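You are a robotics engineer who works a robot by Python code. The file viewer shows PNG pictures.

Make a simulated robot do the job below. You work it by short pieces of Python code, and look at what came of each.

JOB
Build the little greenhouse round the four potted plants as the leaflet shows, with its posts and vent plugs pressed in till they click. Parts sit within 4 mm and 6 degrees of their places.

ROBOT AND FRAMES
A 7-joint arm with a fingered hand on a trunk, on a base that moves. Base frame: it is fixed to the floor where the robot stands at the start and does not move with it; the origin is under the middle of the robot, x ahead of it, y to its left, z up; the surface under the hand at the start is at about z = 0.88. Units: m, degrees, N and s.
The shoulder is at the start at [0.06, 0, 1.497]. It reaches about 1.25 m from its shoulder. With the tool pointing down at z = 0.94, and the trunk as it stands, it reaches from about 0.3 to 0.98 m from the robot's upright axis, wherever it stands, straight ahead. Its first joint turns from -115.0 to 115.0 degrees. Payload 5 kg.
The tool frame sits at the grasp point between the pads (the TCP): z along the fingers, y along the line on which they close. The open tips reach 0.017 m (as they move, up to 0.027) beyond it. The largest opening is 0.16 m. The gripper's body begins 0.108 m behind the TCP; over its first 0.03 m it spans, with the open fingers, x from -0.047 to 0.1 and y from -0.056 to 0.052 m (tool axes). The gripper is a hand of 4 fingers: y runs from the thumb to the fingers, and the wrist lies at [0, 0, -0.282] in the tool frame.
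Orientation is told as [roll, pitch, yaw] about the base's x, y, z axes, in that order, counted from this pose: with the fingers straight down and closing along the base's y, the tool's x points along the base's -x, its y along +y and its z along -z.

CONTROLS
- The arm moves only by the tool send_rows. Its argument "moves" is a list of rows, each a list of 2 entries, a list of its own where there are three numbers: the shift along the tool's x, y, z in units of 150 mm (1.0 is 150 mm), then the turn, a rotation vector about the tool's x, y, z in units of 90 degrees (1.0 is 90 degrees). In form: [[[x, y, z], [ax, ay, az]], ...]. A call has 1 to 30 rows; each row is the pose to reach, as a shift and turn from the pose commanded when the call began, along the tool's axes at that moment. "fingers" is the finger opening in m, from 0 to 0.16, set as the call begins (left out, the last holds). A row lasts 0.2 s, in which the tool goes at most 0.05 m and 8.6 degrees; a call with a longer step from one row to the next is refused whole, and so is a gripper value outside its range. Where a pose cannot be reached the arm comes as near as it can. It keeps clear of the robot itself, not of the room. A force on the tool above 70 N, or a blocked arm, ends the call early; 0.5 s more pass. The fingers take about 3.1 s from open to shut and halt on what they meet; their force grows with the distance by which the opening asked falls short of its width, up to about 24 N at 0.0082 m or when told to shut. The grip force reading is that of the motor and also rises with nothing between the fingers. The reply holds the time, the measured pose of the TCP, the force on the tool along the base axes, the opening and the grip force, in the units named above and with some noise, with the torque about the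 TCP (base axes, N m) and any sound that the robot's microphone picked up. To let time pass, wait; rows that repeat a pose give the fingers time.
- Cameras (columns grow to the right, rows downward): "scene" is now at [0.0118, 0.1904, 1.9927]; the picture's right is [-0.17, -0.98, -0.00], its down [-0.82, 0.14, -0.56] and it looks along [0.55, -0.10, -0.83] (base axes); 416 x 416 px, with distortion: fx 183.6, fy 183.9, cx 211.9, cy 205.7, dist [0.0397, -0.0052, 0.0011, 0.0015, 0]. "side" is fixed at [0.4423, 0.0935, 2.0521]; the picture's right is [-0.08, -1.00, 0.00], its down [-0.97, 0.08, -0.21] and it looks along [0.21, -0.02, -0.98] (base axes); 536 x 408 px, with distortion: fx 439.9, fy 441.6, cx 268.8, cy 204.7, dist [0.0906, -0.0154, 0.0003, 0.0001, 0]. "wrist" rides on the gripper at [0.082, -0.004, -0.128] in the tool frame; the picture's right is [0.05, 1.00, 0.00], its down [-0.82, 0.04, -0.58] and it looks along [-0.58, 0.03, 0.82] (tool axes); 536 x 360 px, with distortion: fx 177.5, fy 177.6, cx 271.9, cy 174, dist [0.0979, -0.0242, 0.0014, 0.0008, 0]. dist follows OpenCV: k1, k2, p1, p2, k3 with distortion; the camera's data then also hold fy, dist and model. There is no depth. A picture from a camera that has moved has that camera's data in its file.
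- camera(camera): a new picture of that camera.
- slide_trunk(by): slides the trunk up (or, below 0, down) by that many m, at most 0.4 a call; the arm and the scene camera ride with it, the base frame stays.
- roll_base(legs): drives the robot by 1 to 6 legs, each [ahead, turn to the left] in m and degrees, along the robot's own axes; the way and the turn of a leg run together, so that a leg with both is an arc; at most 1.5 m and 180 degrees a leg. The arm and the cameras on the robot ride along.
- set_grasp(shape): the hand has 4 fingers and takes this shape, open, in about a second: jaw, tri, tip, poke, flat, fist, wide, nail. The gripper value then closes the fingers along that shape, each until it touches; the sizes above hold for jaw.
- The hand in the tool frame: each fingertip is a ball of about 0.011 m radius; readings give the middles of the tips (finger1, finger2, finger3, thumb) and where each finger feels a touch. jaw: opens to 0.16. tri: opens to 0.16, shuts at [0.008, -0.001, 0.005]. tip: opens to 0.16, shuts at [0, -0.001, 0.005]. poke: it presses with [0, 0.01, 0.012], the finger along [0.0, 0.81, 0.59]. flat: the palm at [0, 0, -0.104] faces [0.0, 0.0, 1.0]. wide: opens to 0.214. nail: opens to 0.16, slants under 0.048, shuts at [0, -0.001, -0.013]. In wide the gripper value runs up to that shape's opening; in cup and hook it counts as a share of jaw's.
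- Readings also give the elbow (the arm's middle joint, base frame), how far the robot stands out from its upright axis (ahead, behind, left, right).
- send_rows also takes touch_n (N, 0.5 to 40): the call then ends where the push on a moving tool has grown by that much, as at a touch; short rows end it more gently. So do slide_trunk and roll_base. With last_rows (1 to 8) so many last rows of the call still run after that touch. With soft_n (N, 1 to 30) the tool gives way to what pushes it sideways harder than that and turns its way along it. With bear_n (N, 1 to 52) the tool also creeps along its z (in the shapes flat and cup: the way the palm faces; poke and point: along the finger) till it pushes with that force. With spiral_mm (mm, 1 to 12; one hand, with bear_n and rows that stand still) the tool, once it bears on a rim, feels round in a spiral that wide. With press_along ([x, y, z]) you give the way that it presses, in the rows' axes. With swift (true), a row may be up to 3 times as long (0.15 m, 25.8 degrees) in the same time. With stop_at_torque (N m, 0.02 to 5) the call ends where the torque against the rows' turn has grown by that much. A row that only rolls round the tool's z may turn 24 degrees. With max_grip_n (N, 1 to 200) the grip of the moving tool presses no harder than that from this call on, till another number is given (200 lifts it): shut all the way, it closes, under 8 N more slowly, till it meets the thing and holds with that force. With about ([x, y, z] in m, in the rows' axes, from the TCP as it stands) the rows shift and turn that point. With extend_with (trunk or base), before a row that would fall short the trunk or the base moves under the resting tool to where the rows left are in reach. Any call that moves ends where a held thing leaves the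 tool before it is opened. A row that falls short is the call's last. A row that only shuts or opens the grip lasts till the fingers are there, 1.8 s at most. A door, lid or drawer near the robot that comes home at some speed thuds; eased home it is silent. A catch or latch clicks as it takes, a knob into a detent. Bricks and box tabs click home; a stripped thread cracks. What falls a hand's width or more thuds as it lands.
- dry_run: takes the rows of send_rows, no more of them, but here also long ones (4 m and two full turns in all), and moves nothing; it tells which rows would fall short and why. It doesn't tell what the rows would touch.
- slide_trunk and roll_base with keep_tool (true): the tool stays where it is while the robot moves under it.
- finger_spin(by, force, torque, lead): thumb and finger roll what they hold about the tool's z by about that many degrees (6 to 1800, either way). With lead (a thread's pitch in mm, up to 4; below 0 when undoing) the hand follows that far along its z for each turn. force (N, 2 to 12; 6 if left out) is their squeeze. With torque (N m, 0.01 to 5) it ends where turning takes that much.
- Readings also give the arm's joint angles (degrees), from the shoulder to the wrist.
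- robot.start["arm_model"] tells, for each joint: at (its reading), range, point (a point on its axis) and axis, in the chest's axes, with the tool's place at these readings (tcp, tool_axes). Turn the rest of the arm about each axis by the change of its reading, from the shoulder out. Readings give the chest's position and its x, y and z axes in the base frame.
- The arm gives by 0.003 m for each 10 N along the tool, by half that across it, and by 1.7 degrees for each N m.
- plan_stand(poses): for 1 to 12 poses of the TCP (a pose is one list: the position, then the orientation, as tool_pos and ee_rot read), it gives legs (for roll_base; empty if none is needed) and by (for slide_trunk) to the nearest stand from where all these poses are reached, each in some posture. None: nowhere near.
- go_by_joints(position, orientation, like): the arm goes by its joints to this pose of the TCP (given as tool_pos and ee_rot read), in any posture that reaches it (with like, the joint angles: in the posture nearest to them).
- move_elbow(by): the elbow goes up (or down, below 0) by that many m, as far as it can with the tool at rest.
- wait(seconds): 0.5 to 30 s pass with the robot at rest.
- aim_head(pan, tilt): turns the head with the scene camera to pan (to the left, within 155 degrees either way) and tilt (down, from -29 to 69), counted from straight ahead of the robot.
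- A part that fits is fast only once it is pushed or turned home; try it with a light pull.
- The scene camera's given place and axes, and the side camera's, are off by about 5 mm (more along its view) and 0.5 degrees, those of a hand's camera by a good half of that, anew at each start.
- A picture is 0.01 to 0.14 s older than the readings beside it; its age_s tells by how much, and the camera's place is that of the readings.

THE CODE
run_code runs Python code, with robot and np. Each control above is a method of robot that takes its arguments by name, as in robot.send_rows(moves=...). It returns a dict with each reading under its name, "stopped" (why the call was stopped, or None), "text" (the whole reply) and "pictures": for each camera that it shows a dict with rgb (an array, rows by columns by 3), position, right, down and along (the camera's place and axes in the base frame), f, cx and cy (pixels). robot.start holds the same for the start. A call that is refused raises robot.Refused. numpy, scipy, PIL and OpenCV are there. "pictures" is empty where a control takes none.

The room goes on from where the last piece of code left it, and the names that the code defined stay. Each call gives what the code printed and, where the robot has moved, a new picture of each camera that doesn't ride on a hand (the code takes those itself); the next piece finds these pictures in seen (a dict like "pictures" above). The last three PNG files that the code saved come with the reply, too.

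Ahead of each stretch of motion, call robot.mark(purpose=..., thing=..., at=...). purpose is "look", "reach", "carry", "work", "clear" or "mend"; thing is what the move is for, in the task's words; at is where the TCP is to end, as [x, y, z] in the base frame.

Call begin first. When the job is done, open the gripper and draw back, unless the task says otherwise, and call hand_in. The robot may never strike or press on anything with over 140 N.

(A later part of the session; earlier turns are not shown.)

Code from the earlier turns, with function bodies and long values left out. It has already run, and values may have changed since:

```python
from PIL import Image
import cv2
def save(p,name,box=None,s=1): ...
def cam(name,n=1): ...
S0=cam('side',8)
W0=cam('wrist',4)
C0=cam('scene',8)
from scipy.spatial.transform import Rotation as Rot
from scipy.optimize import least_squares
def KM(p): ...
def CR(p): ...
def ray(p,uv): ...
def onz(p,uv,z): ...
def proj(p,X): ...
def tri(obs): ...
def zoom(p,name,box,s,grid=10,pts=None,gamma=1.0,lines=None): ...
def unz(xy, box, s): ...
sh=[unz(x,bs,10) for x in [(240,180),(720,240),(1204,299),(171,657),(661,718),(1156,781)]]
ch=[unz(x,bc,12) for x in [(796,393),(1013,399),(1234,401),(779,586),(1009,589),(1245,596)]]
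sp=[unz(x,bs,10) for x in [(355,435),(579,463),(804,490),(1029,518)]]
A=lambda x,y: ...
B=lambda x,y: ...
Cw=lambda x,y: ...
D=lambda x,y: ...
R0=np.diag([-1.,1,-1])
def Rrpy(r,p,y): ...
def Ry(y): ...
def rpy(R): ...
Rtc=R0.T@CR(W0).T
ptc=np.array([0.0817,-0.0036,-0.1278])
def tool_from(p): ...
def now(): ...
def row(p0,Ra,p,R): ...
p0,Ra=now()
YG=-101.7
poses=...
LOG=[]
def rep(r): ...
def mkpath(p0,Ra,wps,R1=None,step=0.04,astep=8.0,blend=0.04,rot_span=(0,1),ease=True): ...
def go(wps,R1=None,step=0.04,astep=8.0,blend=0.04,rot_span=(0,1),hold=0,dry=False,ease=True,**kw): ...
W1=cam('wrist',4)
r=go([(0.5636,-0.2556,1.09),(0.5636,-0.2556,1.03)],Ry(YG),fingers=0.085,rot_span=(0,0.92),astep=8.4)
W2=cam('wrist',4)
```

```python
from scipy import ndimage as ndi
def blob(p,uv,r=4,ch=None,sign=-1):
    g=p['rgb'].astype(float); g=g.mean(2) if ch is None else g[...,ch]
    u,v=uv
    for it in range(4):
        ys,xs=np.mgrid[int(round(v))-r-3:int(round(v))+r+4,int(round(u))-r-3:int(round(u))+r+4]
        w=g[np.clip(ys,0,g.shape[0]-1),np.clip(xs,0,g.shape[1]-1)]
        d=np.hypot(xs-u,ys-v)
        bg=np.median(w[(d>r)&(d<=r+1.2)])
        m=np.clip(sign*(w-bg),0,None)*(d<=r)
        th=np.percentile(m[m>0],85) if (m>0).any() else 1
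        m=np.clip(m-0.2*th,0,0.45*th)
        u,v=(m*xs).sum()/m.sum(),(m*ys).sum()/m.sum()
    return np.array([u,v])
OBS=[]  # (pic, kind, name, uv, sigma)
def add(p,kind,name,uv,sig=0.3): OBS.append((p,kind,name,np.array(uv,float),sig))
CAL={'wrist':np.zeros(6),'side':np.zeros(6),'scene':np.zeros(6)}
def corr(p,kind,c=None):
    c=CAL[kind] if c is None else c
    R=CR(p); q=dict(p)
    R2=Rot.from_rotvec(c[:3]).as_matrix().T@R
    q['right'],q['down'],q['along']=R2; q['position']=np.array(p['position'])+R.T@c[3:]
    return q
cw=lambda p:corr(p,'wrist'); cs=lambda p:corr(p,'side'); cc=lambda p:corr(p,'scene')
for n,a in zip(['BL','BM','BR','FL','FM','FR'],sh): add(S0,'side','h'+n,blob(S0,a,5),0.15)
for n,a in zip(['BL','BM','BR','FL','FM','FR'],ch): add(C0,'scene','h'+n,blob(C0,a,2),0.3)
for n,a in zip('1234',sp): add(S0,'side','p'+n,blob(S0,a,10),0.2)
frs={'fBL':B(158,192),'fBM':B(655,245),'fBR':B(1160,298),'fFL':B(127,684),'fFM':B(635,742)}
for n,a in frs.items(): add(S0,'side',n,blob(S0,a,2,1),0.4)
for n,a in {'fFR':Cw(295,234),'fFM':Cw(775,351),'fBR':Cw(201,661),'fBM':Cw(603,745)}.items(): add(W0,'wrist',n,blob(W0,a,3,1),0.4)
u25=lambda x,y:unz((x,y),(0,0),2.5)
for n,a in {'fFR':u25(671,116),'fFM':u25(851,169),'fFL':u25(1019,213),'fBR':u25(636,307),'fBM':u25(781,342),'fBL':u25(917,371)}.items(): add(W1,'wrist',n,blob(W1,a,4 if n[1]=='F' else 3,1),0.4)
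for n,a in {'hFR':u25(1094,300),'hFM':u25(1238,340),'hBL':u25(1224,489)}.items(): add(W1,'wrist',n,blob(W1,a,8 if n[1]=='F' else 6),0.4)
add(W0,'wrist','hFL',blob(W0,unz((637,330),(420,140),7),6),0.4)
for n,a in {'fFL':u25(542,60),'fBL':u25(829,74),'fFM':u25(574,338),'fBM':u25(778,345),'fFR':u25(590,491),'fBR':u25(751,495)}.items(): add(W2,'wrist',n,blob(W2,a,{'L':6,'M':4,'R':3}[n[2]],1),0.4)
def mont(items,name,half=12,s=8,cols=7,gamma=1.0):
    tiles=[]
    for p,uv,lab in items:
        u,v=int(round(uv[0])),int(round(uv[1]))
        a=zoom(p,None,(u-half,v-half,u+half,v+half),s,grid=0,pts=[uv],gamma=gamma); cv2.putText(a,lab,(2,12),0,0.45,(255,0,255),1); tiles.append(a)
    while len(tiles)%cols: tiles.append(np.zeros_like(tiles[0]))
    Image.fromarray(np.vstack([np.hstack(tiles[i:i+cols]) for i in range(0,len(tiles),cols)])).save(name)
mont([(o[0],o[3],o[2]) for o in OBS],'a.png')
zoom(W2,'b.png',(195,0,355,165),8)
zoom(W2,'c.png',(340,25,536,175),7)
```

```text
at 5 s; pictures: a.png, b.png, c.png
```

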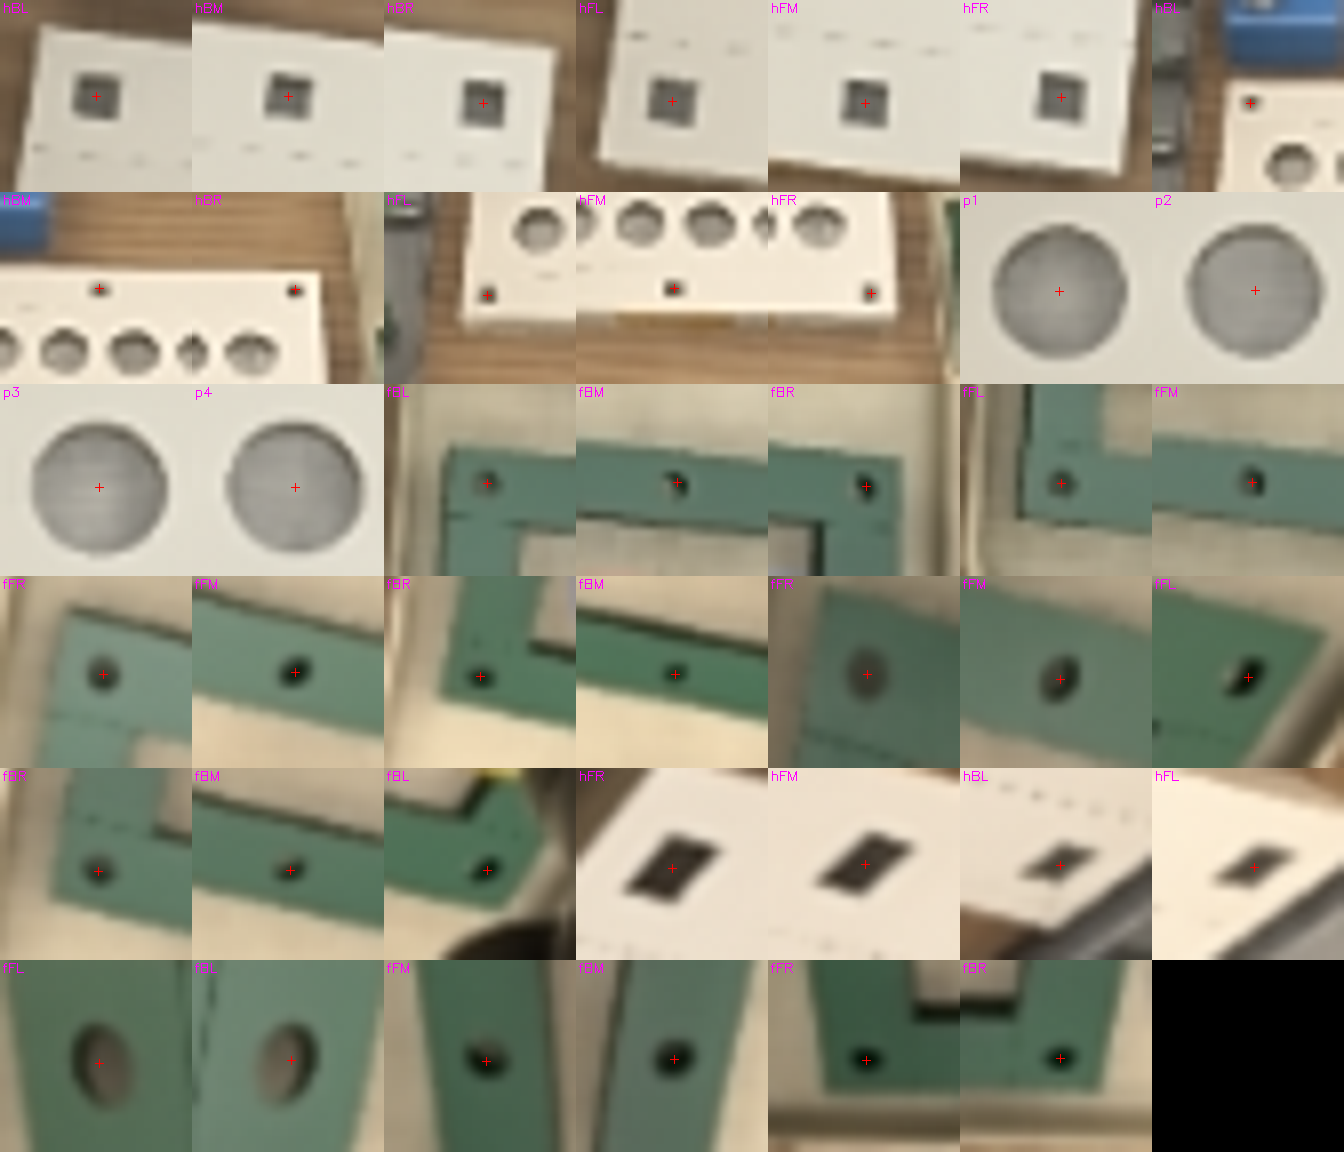

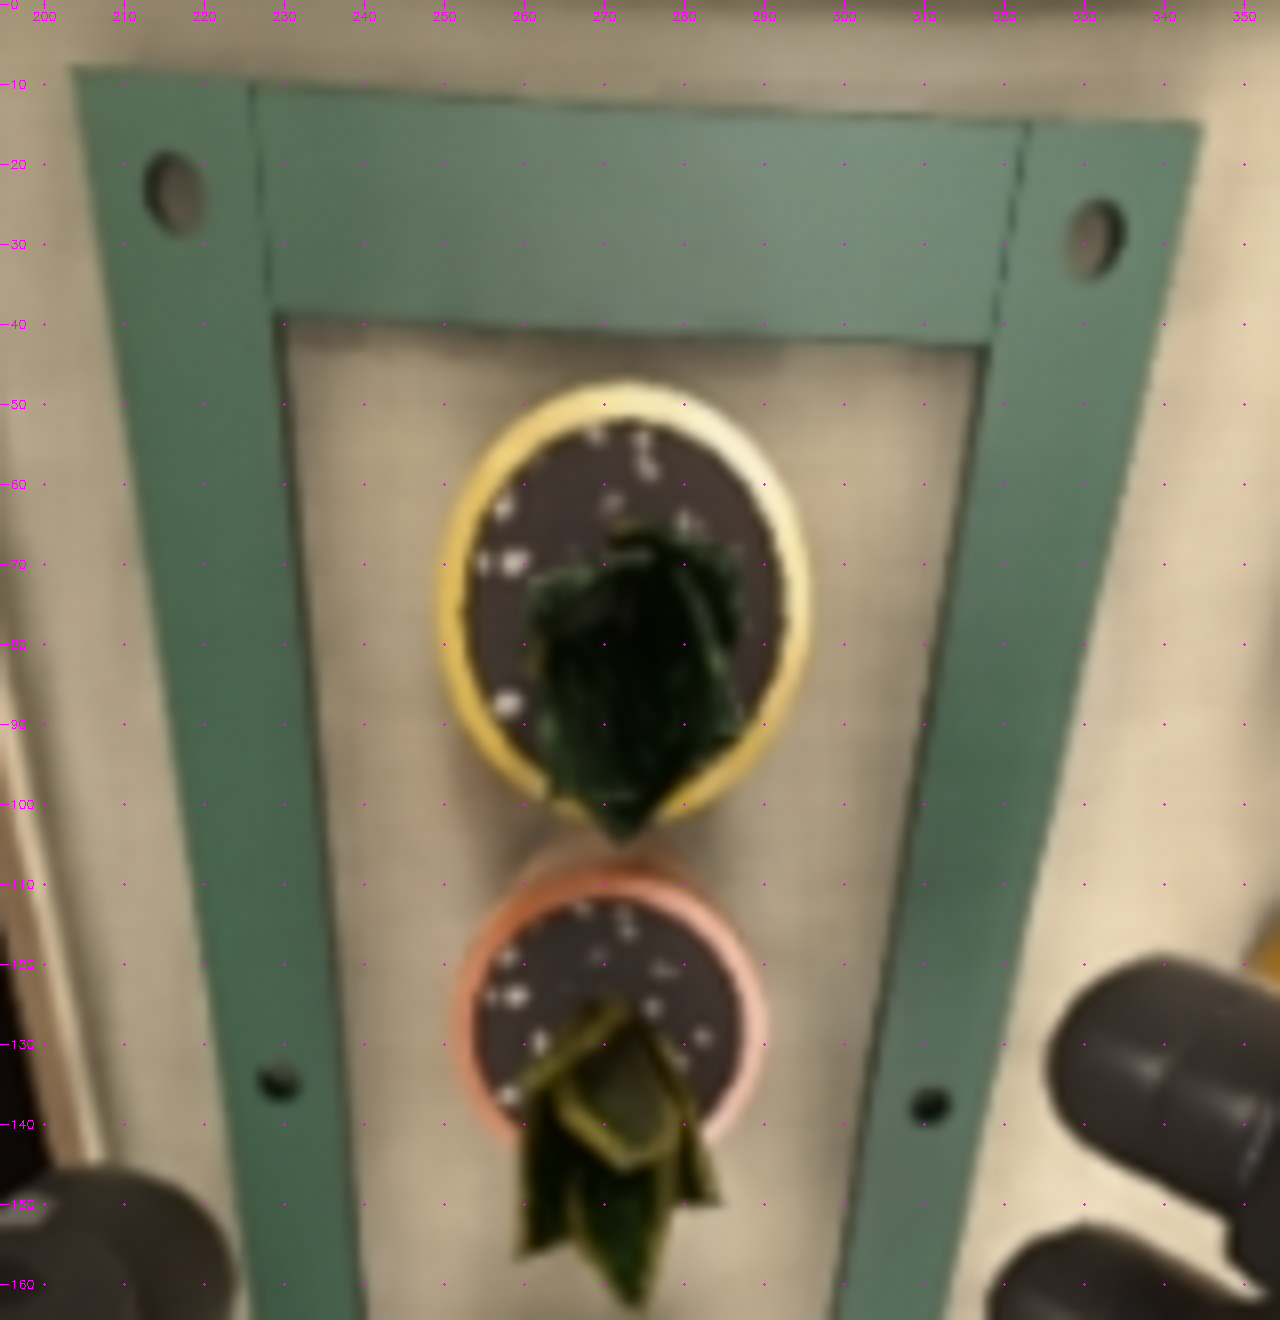

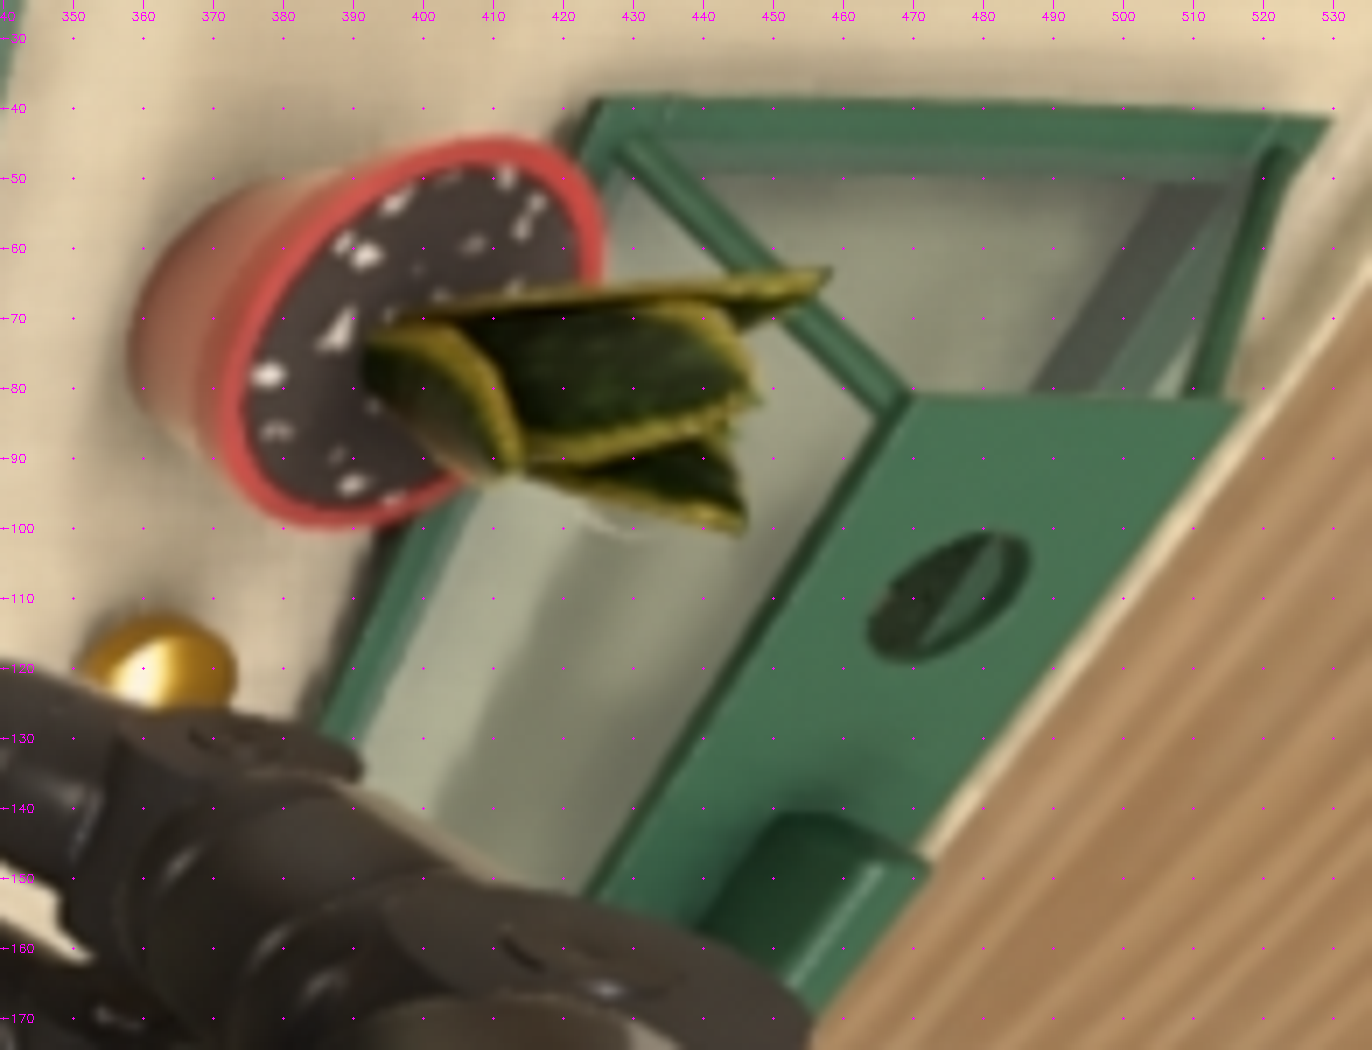

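```python
def setobs(p,name,uv):
    for i,o in enumerate(OBS):
        if o[0] is p and o[2]==name: OBS[i]=(o[0],o[1],o[2],np.array(uv,float),o[4])
E=lambda x,y:unz((x,y),(195,0),8)
setobs(W2,'fFL',E(175,194)); setobs(W2,'fBL',E(1095,239)); setobs(W2,'fFM',E(279,1083))
setobs(S0,'fBM',B(653,245)); setobs(S0,'fBR',B(1159,298)); setobs(S0,'fFM',B(635,743))
add(W2,'wrist','fcFL',E(71,65),0.5); add(W2,'wrist','fcBL',E(1203,123),0.5)
add(S0,'side','fcFL',B(78,727),0.5); add(S0,'side','fcBL',B(113,147),0.5); add(S0,'side','fcBR',B(1208,262),0.5)
GRID={'BL':(1,2),'BM':(1,0),'BR':(1,-2),'FL':(-1,2),'FM':(-1,0),'FR':(-1,-2)}
def R2(a): a=np.radians(a); return np.array([[np.cos(a),-np.sin(a),0],[np.sin(a),np.cos(a),0],[0,0,1]])
G={'base':np.array([0.668,0.049,0.905,-11.7]),'frame':np.array([0.56,-0.284,0.893,-10.7]),'dim':np.array([0.065,0.06,0.013])}
FREE={}
def lm(name,G):
    b,f,d=G['base'],G['frame'],G['dim']
    if name[0]=='h' and name[1:] in GRID: i,j=GRID[name[1:]]; return b[:3]+R2(b[3])@np.array([i*d[0],j*d[0],0])
    if name in('p1','p2','p3','p4'): return b[:3]+R2(b[3])@np.array([0,(2.5-int(name[1]))*d[1],0])
    if name[:2]=='fc': i,j=GRID[name[2:]]; return f[:3]+R2(f[3])@np.array([i*(d[0]+d[2]),j*d[0]+np.sign(j)*d[2],0])
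    if name[0]=='f' and name[1:] in GRID: i,j=GRID[name[1:]]; return f[:3]+R2(f[3])@np.array([i*d[0],j*d[0],0])
    return G[name]
def bundle(verbose=True):
    keys=list(G); 
    def unpack(x):
        c={k:x[6*i:6*i+6] for i,k in enumerate(CAL)}; g={}; i=18
        for k in keys: n=len(G[k]); g[k]=x[i:i+n]; i+=n
        return c,g
    def res(x):
        c,g=unpack(x); out=[]; cache={}
        for p,kind,name,uv,sig in OBS:
            if id(p) not in cache: cache[id(p)]=corr(p,kind,c[kind])
            out+=list((proj(cache[id(p)],lm(name,g))-uv)/sig)
        for k in c:
            s=0.6 if k=='wrist' else 1
            out+=list(c[k][:3]/np.radians(0.4*s))+list(c[k][3:]/(np.array([.004,.004,.007])*s))
        return np.array(out)
    x0=np.concatenate([CAL[k] for k in CAL]+[G[k] for k in keys])
    sol=least_squares(res,x0,x_scale='jac',loss='soft_l1',f_scale=1.5)
    c,g=unpack(sol.x); CAL.update(c); G.update(g)
    sd=np.sqrt(np.diag(np.linalg.pinv(sol.jac.T@sol.jac))); cs_,gs=unpack(sd)
    for k in CAL: print(k,'rot deg',np.degrees(CAL[k][:3]).round(2),'mm',(CAL[k][3:]*1e3).round(1),'sd',np.degrees(cs_[k][:3]).round(2),(cs_[k][3:]*1e3).round(1))
    for k in G: print(k,G[k],'sd',gs[k])
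    r=res(sol.x)[:2*len(OBS)].reshape(-1,2); print('rms',np.sqrt((r**2).mean()))
    if verbose:
        for o,e in zip(OBS,r):
            if np.abs(e).max()>2: print('  out',o[1],o[2],o[3].round(1),(e*o[4]).round(2))
bundle()
def circle_fit(p,uvs,z):
    X=onz(p,uvs,z)[:,:2]
    s=least_squares(lambda q:np.hypot(*(X-q[:2]).T)-q[2],[*X.mean(0),0.02]); return s.x
yel=[E(*x) for x in [(628,381),(438,600),(812,600),(490,455),(765,455),(490,760),(765,750)]]
ora=[E(*x) for x in [(612,868),(451,1025),(768,1025),(500,915),(722,915),(490,1120),(735,1120)]]
for z in (0.93,0.935,0.94):
    print(z,circle_fit(cw(W2),yel,z),circle_fit(cw(W2),ora,z),'side',onz(cs(S0),[B(349,433),B(581,461),B(1055,513),A(331,680)],z)[:,:2].ravel())
```

```text
wrist rot deg [ 0.18 -0.22 -0.03] mm [ 0.8  0.1 -4.6] sd [0.17 0.15 0.16] [1.1 2.  2.8]
side rot deg [0.01 0.09 0.27] mm [0.  0.2 2.7] sd [0.18 0.16 0.19] [3.3 3.5 4.7]
scene rot deg [-0.59  0.01  0.53] mm [-0.1  1.9  3.8] sd [0.21 0.18 0.38] [3.7 4.1 6.3]
base [  0.6673   0.0476   0.9017 -12.0225] sd [0.0013 0.0016 0.0039 0.1962]
frame [  0.5576  -0.2848   0.8919 -10.8959] sd [0.0004 0.0003 0.0038 0.1867]
dim [0.0652 0.0603 0.0117] sd [0.0003 0.0004 0.0003]
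rms 0.49441463098540944
0.93 [ 0.5739 -0.1997  0.0264] [ 0.5628 -0.2578  0.0264] side [ 0.5743 -0.2009  0.5626 -0.2579  0.5404 -0.3727  0.708  -0.2199]
0.935 [ 0.5739 -0.1991  0.0258] [ 0.5631 -0.2559  0.0258] side [ 0.5737 -0.1996  0.562  -0.2563  0.5399 -0.3706  0.7068 -0.2185]
0.94 [ 0.574  -0.1985  0.0252] [ 0.5634 -0.2541  0.0252] side [ 0.5731 -0.1983  0.5615 -0.2548  0.5395 -0.3685  0.7056 -0.2171]
at 5 s; pictures: none, as the robot has not moved
```

```python
def ball_outline(p,c,r):
    o=np.array(p['position']); d=c-o; L=np.linalg.norm(d); d/=L
    a=np.cross(d,[0.3,0.5,0.8]); a/=np.linalg.norm(a); b=np.cross(d,a)
    t=np.linspace(0,2*np.pi,40); rr=r*np.sqrt(1-(r/L)**2)
    return proj(p,c-d*r*r/L+rr*(np.outer(np.cos(t),a)+np.outer(np.sin(t),b)))
def tips_world(p,tips):
    tp,R=tool_from(p); return tp+np.array(tips)@R.T
tips2=LOG[-1]['fingertips']
zoom(W2,'a.png',(180,105,370,215),7,lines=[ball_outline(W2,c,0.011) for c in tips_world(W2,tips2)],gamma=0.6)
zoom(W2,'b.png',(180,105,370,215),7,lines=[ball_outline(cw(W2),c,0.011) for c in tips_world(W2,tips2)],gamma=0.6)
zoom(W2,'c.png',(180,105,370,215),7,gamma=0.6)
```

```text
at 5 s; pictures: a.png, b.png, c.png
```

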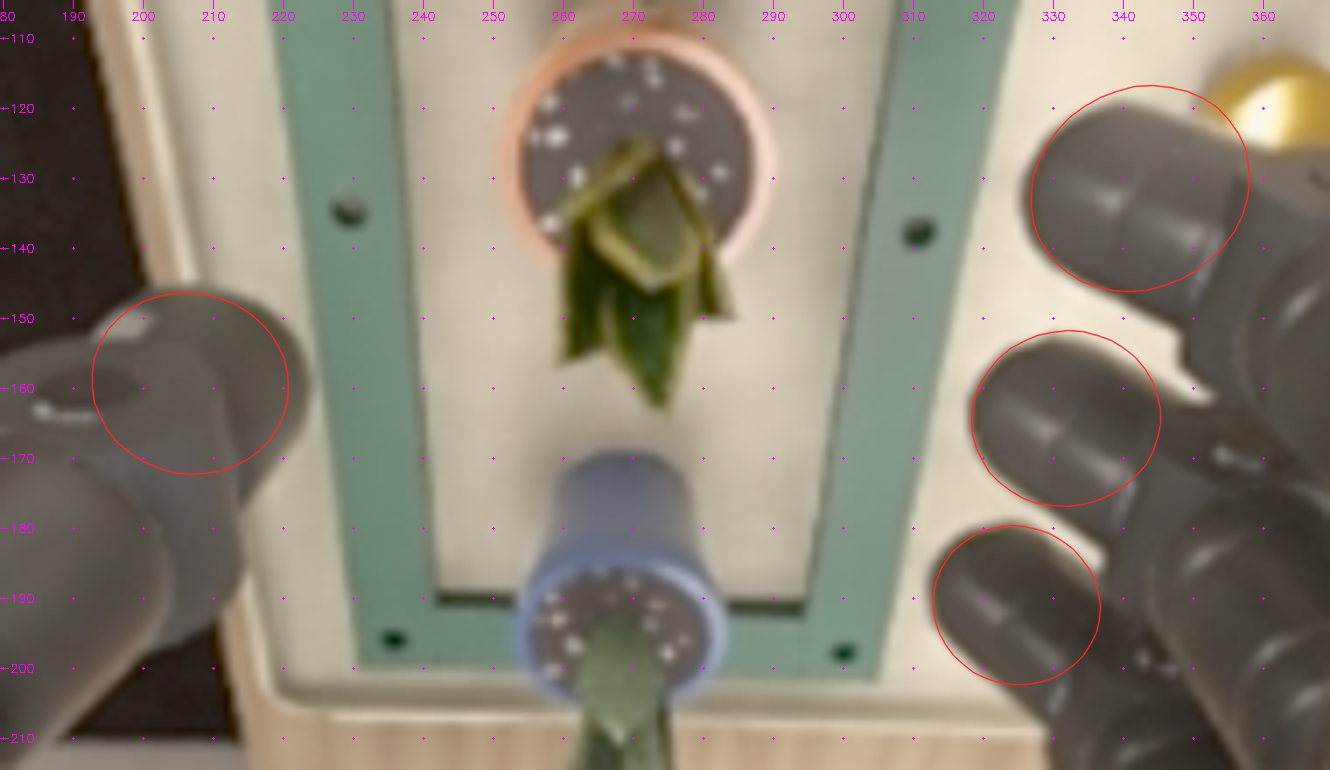

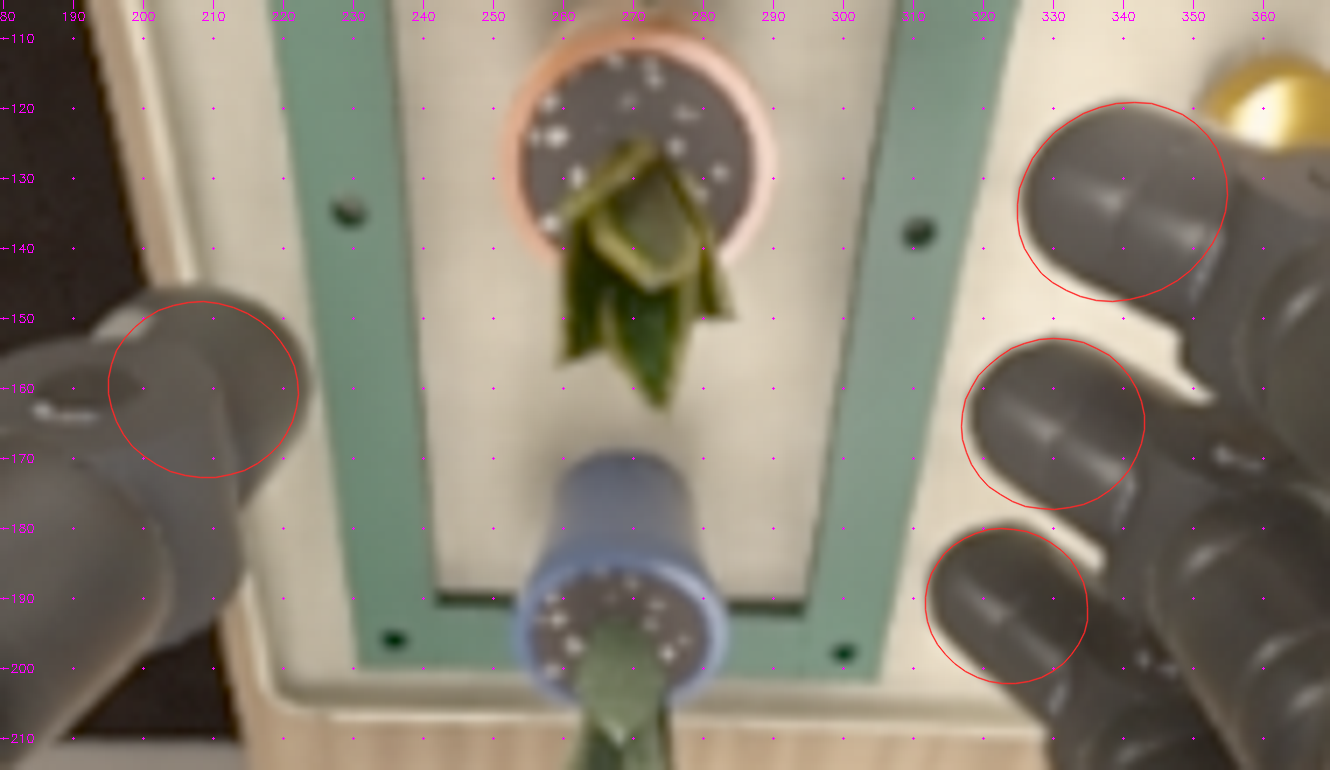

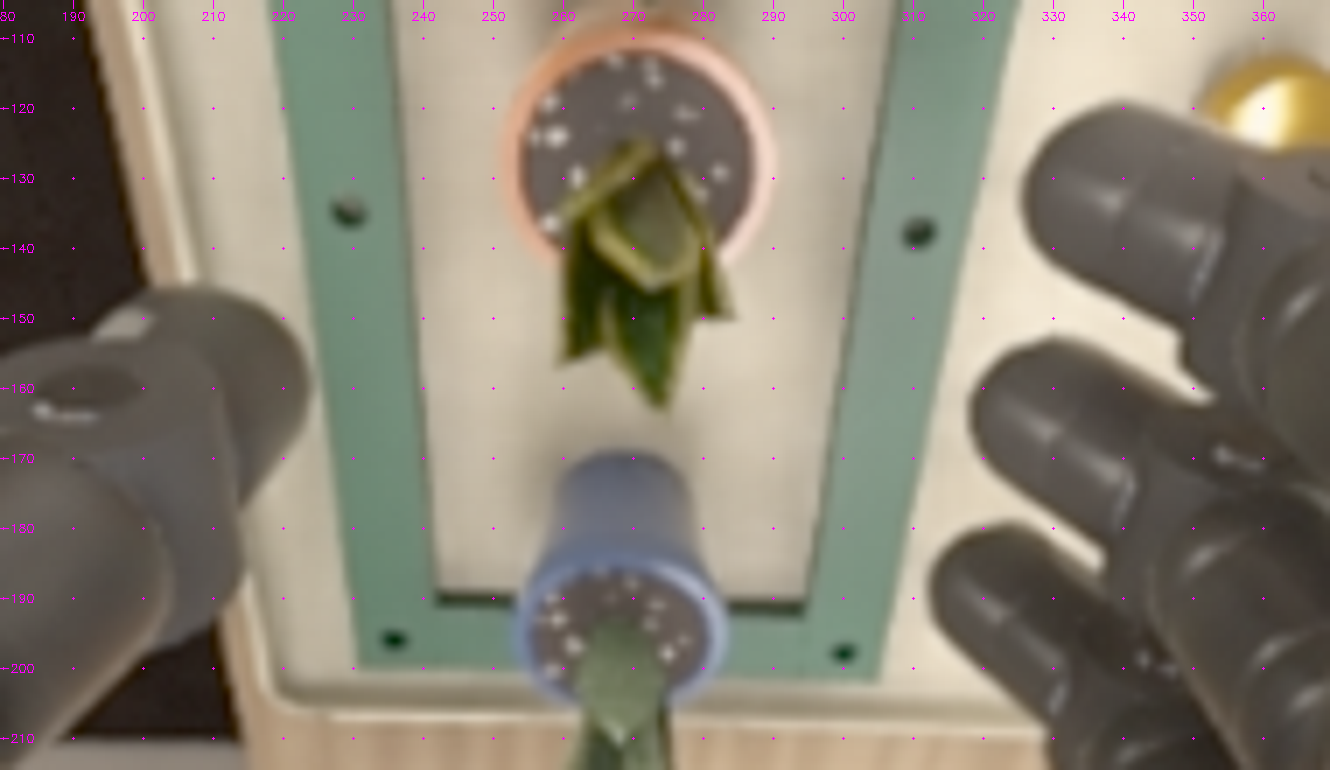

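```python
POT={'orange':np.array([0.5629,-0.2562]),'blue':np.array([0.5405,-0.3706]),'yellow':np.array([0.5739,-0.1993]),'red':np.array([0.7068,-0.2187])}
YB=G['base'][3]-90
def still(n=1,**kw):
    r=rep(robot.send_rows(moves=[[[0,0,0],[0,0,0]]]*n,**kw)); print('   tips',r['fingertips']); return r
r=go([(*POT['orange'],0.925)],Ry(YG),fingers=0.072,step=0.025)
r=still(1,fingers=0.042)
print(r['text'])
W3=cam('wrist',3)
zoom(W3,'a.png',(150,40,400,260),5,gamma=0.7)
```

```text
stopped: None | t=6.6 tool_pos=[0.5616, -0.2567, 0.9271] ee_rot=[0.0, 0.1, -101.5] ft_force=[-0.4, 0.7, 0.9] moment=[-0.05, -0.03, 0.0] grip_width=0.0718 grasp_force=0.0
    joints allow a turn about the tool's z of : [300.0, -260.0]
   at [ 0.5623 -0.2573  0.9262] [   0.03    0.08 -101.6 ] joints [35.5, 64.8, 3.0, 119.5, 31.1, -4.9, -53.7]
stopped: None | t=8.4 tool_pos=[0.5636, -0.258, 0.9284] ee_rot=[0.1, 0.1, -101.5] ft_force=[-0.5, 0.0, 1.1] moment=[0.01, -0.05, -0.02] grip_width=0.0404 grasp_force=2.9
    mean force : [-0.38, 0.1, 0.1]
    touch : [None, [0.001, 0.0261, 0.006], None, [0.0011, -0.0213, 0.0023]]
    joints allow a turn about the tool's z of : [300.0, -260.0]
   tips [[0.0305, 0.0276, 0.0043], [0.0001, 0.0349, 0.0069], [-0.0297, 0.0284, 0.0043], [-0.0005, -0.0308, 0.0036]]
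t: 8.4
tool_pos: [0.5636, -0.258, 0.9284]
ee_rot: [0.1, 0.1, -101.5]
ft_force: [-0.5, 0.0, 1.1]
mean force: [-0.38, 0.1, 0.1]
moment: [0.01, -0.05, -0.02]
grip_width: 0.0404
grasp_force: 2.9
shape: jaw
fingertips: [[0.0305, 0.0276, 0.0043], [0.0001, 0.0349, 0.0069], [-0.0297, 0.0284, 0.0043], [-0.0005, -0.0308, 0.0036]]
touch: [-, [0.001, 0.0261, 0.006], -, [0.0011, -0.0213, 0.0023]]
joint angles: [35.6, 64.7, 3.0, 119.6, 31.0, -5.0, -53.7]
elbow: [0.5409, -0.2702, 1.6725]
joints allow a turn about the tool's z of: [300.0, -260.0]
trunk travel left (down, up): [-0.852, 0.138]
robot x, y, heading: [0.0982, 0.0, 0.1]
stands out: [0.549, 0.31, 0.35, 0.354]
chest position: [0.0985, 0.0005, 1.4966]
chest axes: [[1.0, 0.0017, 0.0], [-0.0017, 1.0, 0.0001], [0.0, -0.0001, 1.0]]
head pan, tilt: [-9.9, 56.3]
at 8 s; pictures: scene, side, a.png
```

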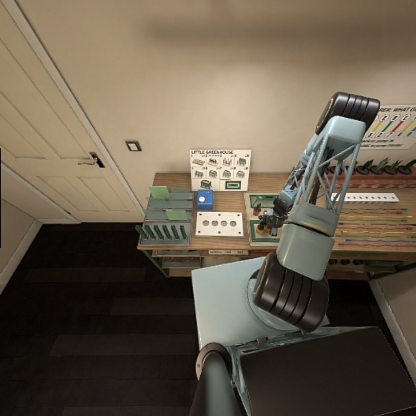

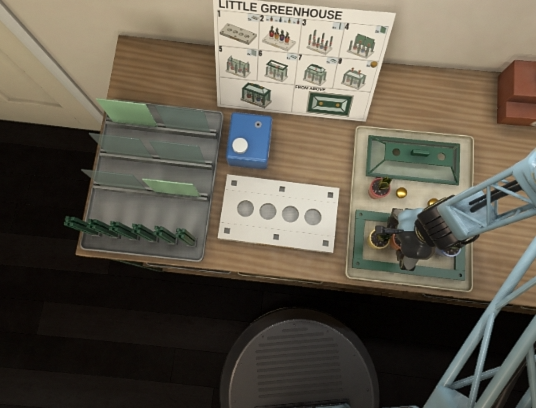

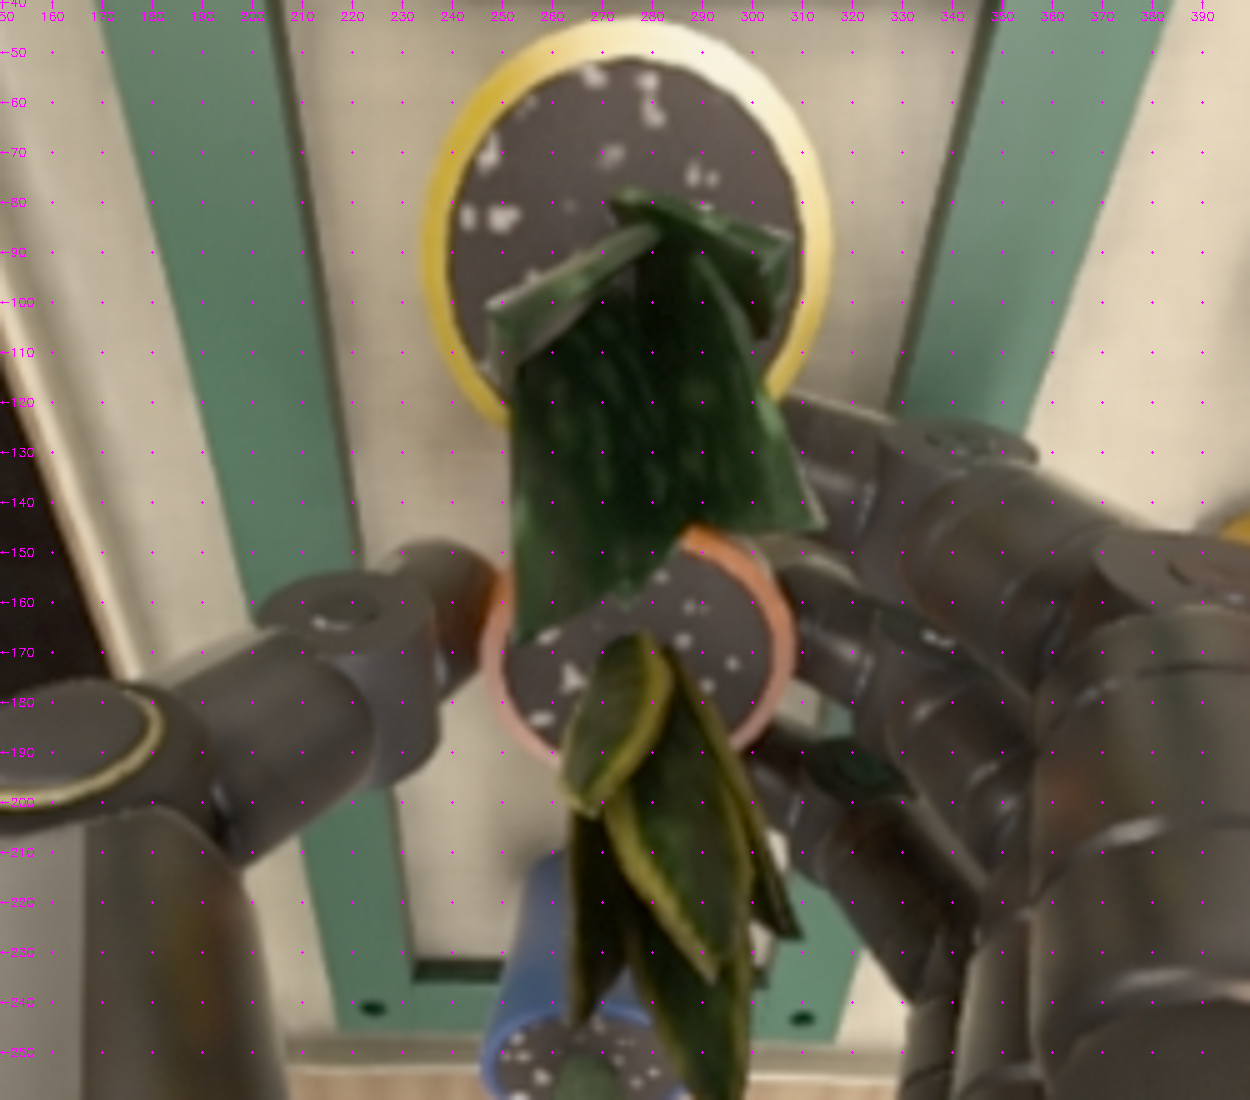

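```python
p4=lm('p4',G); print(p4)
robot.mark(purpose='carry',thing='orange potted plant',at=[p4[0],p4[1],0.935])
p,R=now(); print(p)
r=go([(p[0],p[1],1.075),(p4[0],p4[1],1.075),(p4[0],p4[1],0.975)],Ry(YB),blend=[0.04,0.09])
print(r['fingertips'])
W4=cam('wrist',4)
save(W4,'a.png',None,2.5)
```

```text
[ 0.6485 -0.0408  0.9017]
[ 0.563  -0.2577  0.927 ]
stopped: None | t=11.5 tool_pos=[0.6494, -0.0383, 0.9743] ee_rot=[-0.4, 0.1, -102.0] ft_force=[-0.1, -0.1, -0.9] moment=[0.01, 0.0, 0.02] grip_width=0.0426 grasp_force=1.0
    touch : [None, [0.0022, 0.0247, 0.0057], None, [0.0005, -0.0224, 0.0003]]
    joints allow a turn about the tool's z of : [320.0, -340.0]
   at [ 0.6487 -0.0384  0.9744] [  -0.37   -0.04 -102.1 ] joints [4.2, 58.9, -0.5, 121.0, 44.8, 0.7, -37.2]
[[0.0299, 0.0318, 0.0061], [0.0003, 0.0343, 0.0072], [-0.0296, 0.0319, 0.0058], [-0.0004, -0.0342, 0.0038]]
at 12 s; pictures: scene, side, a.png
```

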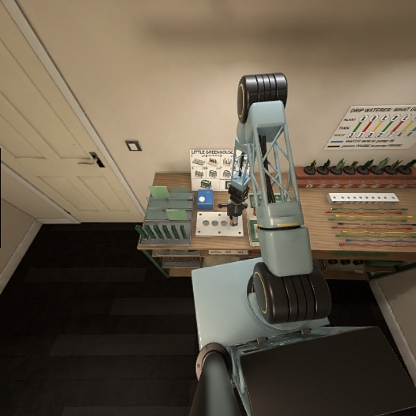

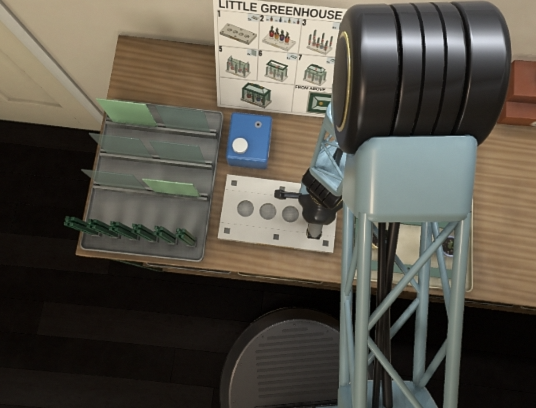

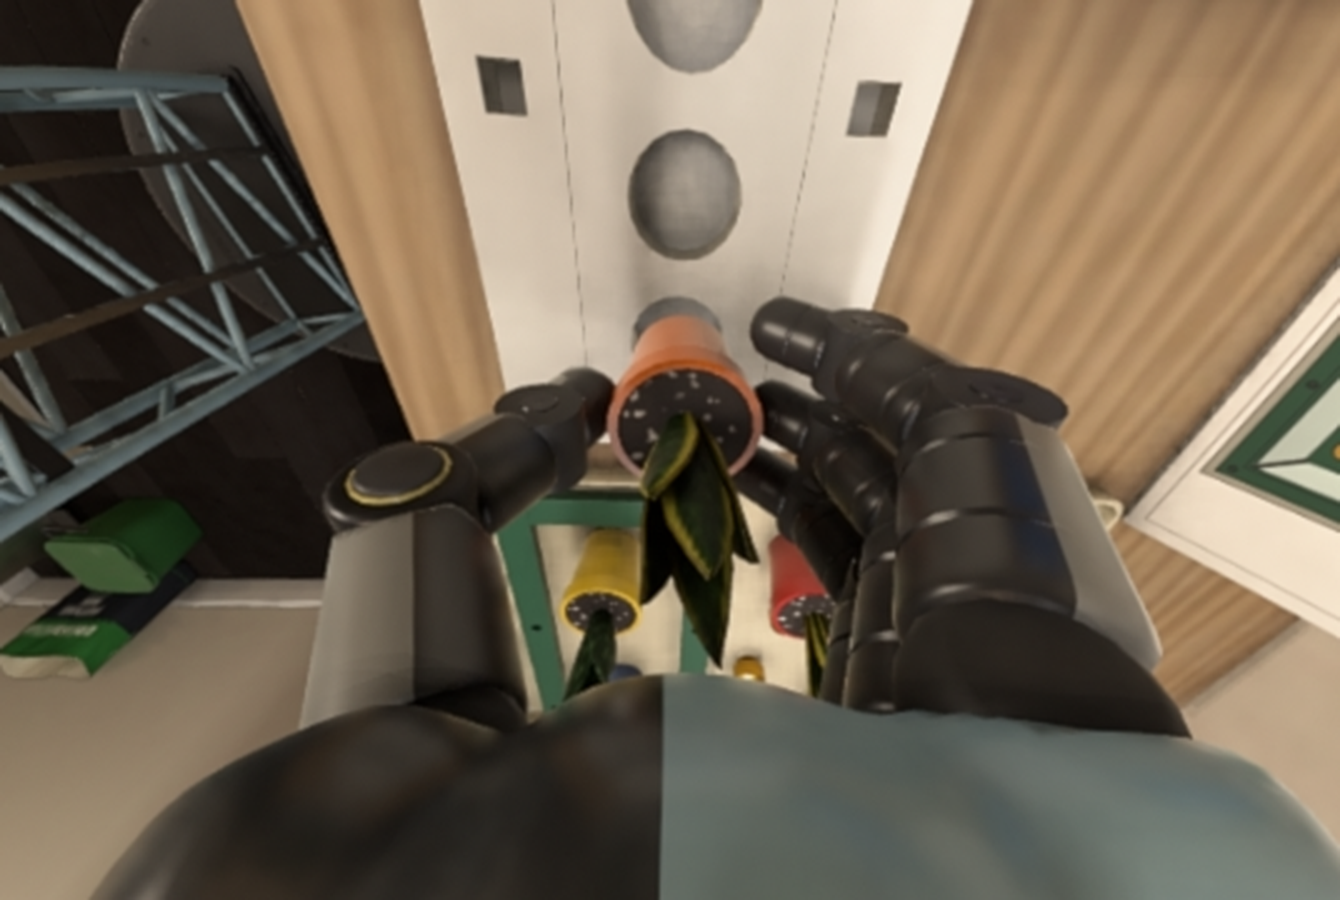

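```python
def edge_pts(p,curve,w=2.5,ch=None,pol=0,closed=False):
    """curve Nx2 px -> refined edge points along normals"""
    g=p['rgb'].astype(float)
    curve=np.array(curve); t=np.gradient(curve,axis=0); t/=np.linalg.norm(t,axis=1,keepdims=True); n=np.c_[t[:,1],-t[:,0]]
    s=np.arange(-w-1,w+1.01,0.1); out=[]; st=[]
    for c,nn in zip(curve,n):
        q=c+np.outer(s,nn)
        pr=np.array([ndi.map_coordinates(g[...,k],[q[:,1],q[:,0]],order=1,mode='nearest') for k in range(3)])
        d=ndi.gaussian_filter1d(pr,5,axis=1,order=1)*10
        if pol: m=pol*(d.mean(0) if ch is None else d[ch])
        else: m=np.linalg.norm(d,axis=0)
        m[:10]=0;m[-10:]=0
        i=np.argmax(m); out.append(q[i]); st.append(m[i])
    return np.array(out),np.array(st)
def circ(c,r,a0=0,a1=360,n=48,R=None):
    t=np.radians(np.linspace(a0,a1,n)); X=np.c_[np.cos(t),np.sin(t),0*t]*r
    return np.array(c)+(X if R is None else X@R.T)
def sq(c,h,yaw,hy=None):
    hy=h if hy is None else hy
    return np.array(c)+np.array([[h,hy,0],[-h,hy,0],[-h,-hy,0],[h,-hy,0],[h,hy,0]])@R2(yaw).T
def seg(a,b,n=10,t0=0,t1=1): return np.array(a)+np.outer(np.linspace(t0,t1,n),np.array(b)-np.array(a))
def dens(P,n=8): return np.vstack([seg(P[i],P[i+1],n) for i in range(len(P)-1)])
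def fit_sq(p,name,h=0.0075,w=3):
    q=cw(p); c=lm(name,G).copy(); yaw=G['base'][3]
    for it in range(3):
        S=sq(c,h,yaw); vals=[]
        for i in range(4):
            e,s=edge_pts(p,proj(q,seg(S[i],S[i+1],8,0.25,0.75)),w if it==0 else 1.5)
            X=(onz(q,e,c[2])-c)@R2(yaw); vals.append(np.median(X[:,1 if i%2==0 else 0]))
        c=c+R2(yaw)@np.array([(vals[1]+vals[3])/2,(vals[0]+vals[2])/2,0]); hh=((vals[3]-vals[1])/2,(vals[0]-vals[2])/2); h=np.mean(hh)
    return proj(q,c),c,hh
def fit_circ(p,c,r,a0=0,a1=360,w=3,kind='wrist',**kw):
    q=corr(p,kind); c=np.array(c,float)
    for it in range(3):
        e,s=edge_pts(p,proj(q,circ(c,r,a0,a1)),w if it==0 else 1.5,**kw)
        X=onz(q,e,c[2])[:,:2]
        so=least_squares(lambda v:(np.hypot(*(X-v[:2]).T)-v[2])*1e3,[*c[:2],r],loss='soft_l1',f_scale=0.3); c[:2]=so.x[:2]; r=so.x[2]
    return proj(q,c),c,r
for n in('hFM','hBM'):
    uv,c,hh=fit_sq(W4,n); print(n,c,c-lm(n,G),hh); add(W4,'wrist',n,uv,0.25)
uv,c,r_=fit_circ(W4,lm('p3',G),0.022); print(c,c-lm('p3',G),r_); add(W4,'wrist','p3',uv,0.25)
bundle()
def base_lines(q):
    L=[proj(q,dens(sq(lm('h'+k,G),0.0075,G['base'][3]))) for k in GRID]+[proj(q,circ(lm('p'+k,G),0.022)) for k in '1234']
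    return [l for l in L if np.abs(l-[268,180]).max()<400]
tp,R=tool_from(W4)
L=base_lines(cw(W4))+[proj(cw(W4),circ(tp+[0,0,0.007],0.026)),proj(cw(W4),circ(tp+[0,0,-0.043],0.019))]
zoom(W4,'a.png',(180,10,370,210),6,lines=L)
zoom(W4,'b.png',(220,105,330,205),11,gamma=0.8)
```

```text
hFM [0.6013 0.0607 0.9017] [-0.0023 -0.0004  0.    ] (np.float64(0.007301810004544422), np.float64(0.007457524925073825))
hBM [0.7297 0.0333 0.9017] [-0.0013 -0.0007  0.    ] (np.float64(0.007416895976202478), np.float64(0.0075343738088457885))
[0.6593 0.0174 0.9017] [-0.0018 -0.0007  0.    ] 0.02257260369355042
wrist rot deg [ 0.09 -0.05 -0.22] mm [ 0.3  0.7 -5.3] sd [0.15 0.1  0.09] [0.8 2.  2.9]
side rot deg [-0.03  0.07  0.02] mm [1.5 0.9 4.8] sd [0.18 0.16 0.09] [3.2 3.5 4. ]
scene rot deg [-0.6   0.06  0.38] mm [0.2 1.9 4.5] sd [0.2  0.17 0.34] [3.6 4.1 6.3]
base [  0.6651   0.0466   0.9047 -11.7725] sd [0.0006 0.0006 0.0034 0.1079]
frame [  0.5576  -0.2849   0.8942 -10.6553] sd [0.0003 0.0003 0.0034 0.1239]
dim [0.0649 0.0599 0.0116] sd [0.0002 0.0003 0.0002]
rms 0.5469802365879638
at 12 s; pictures: a.png, b.png
```

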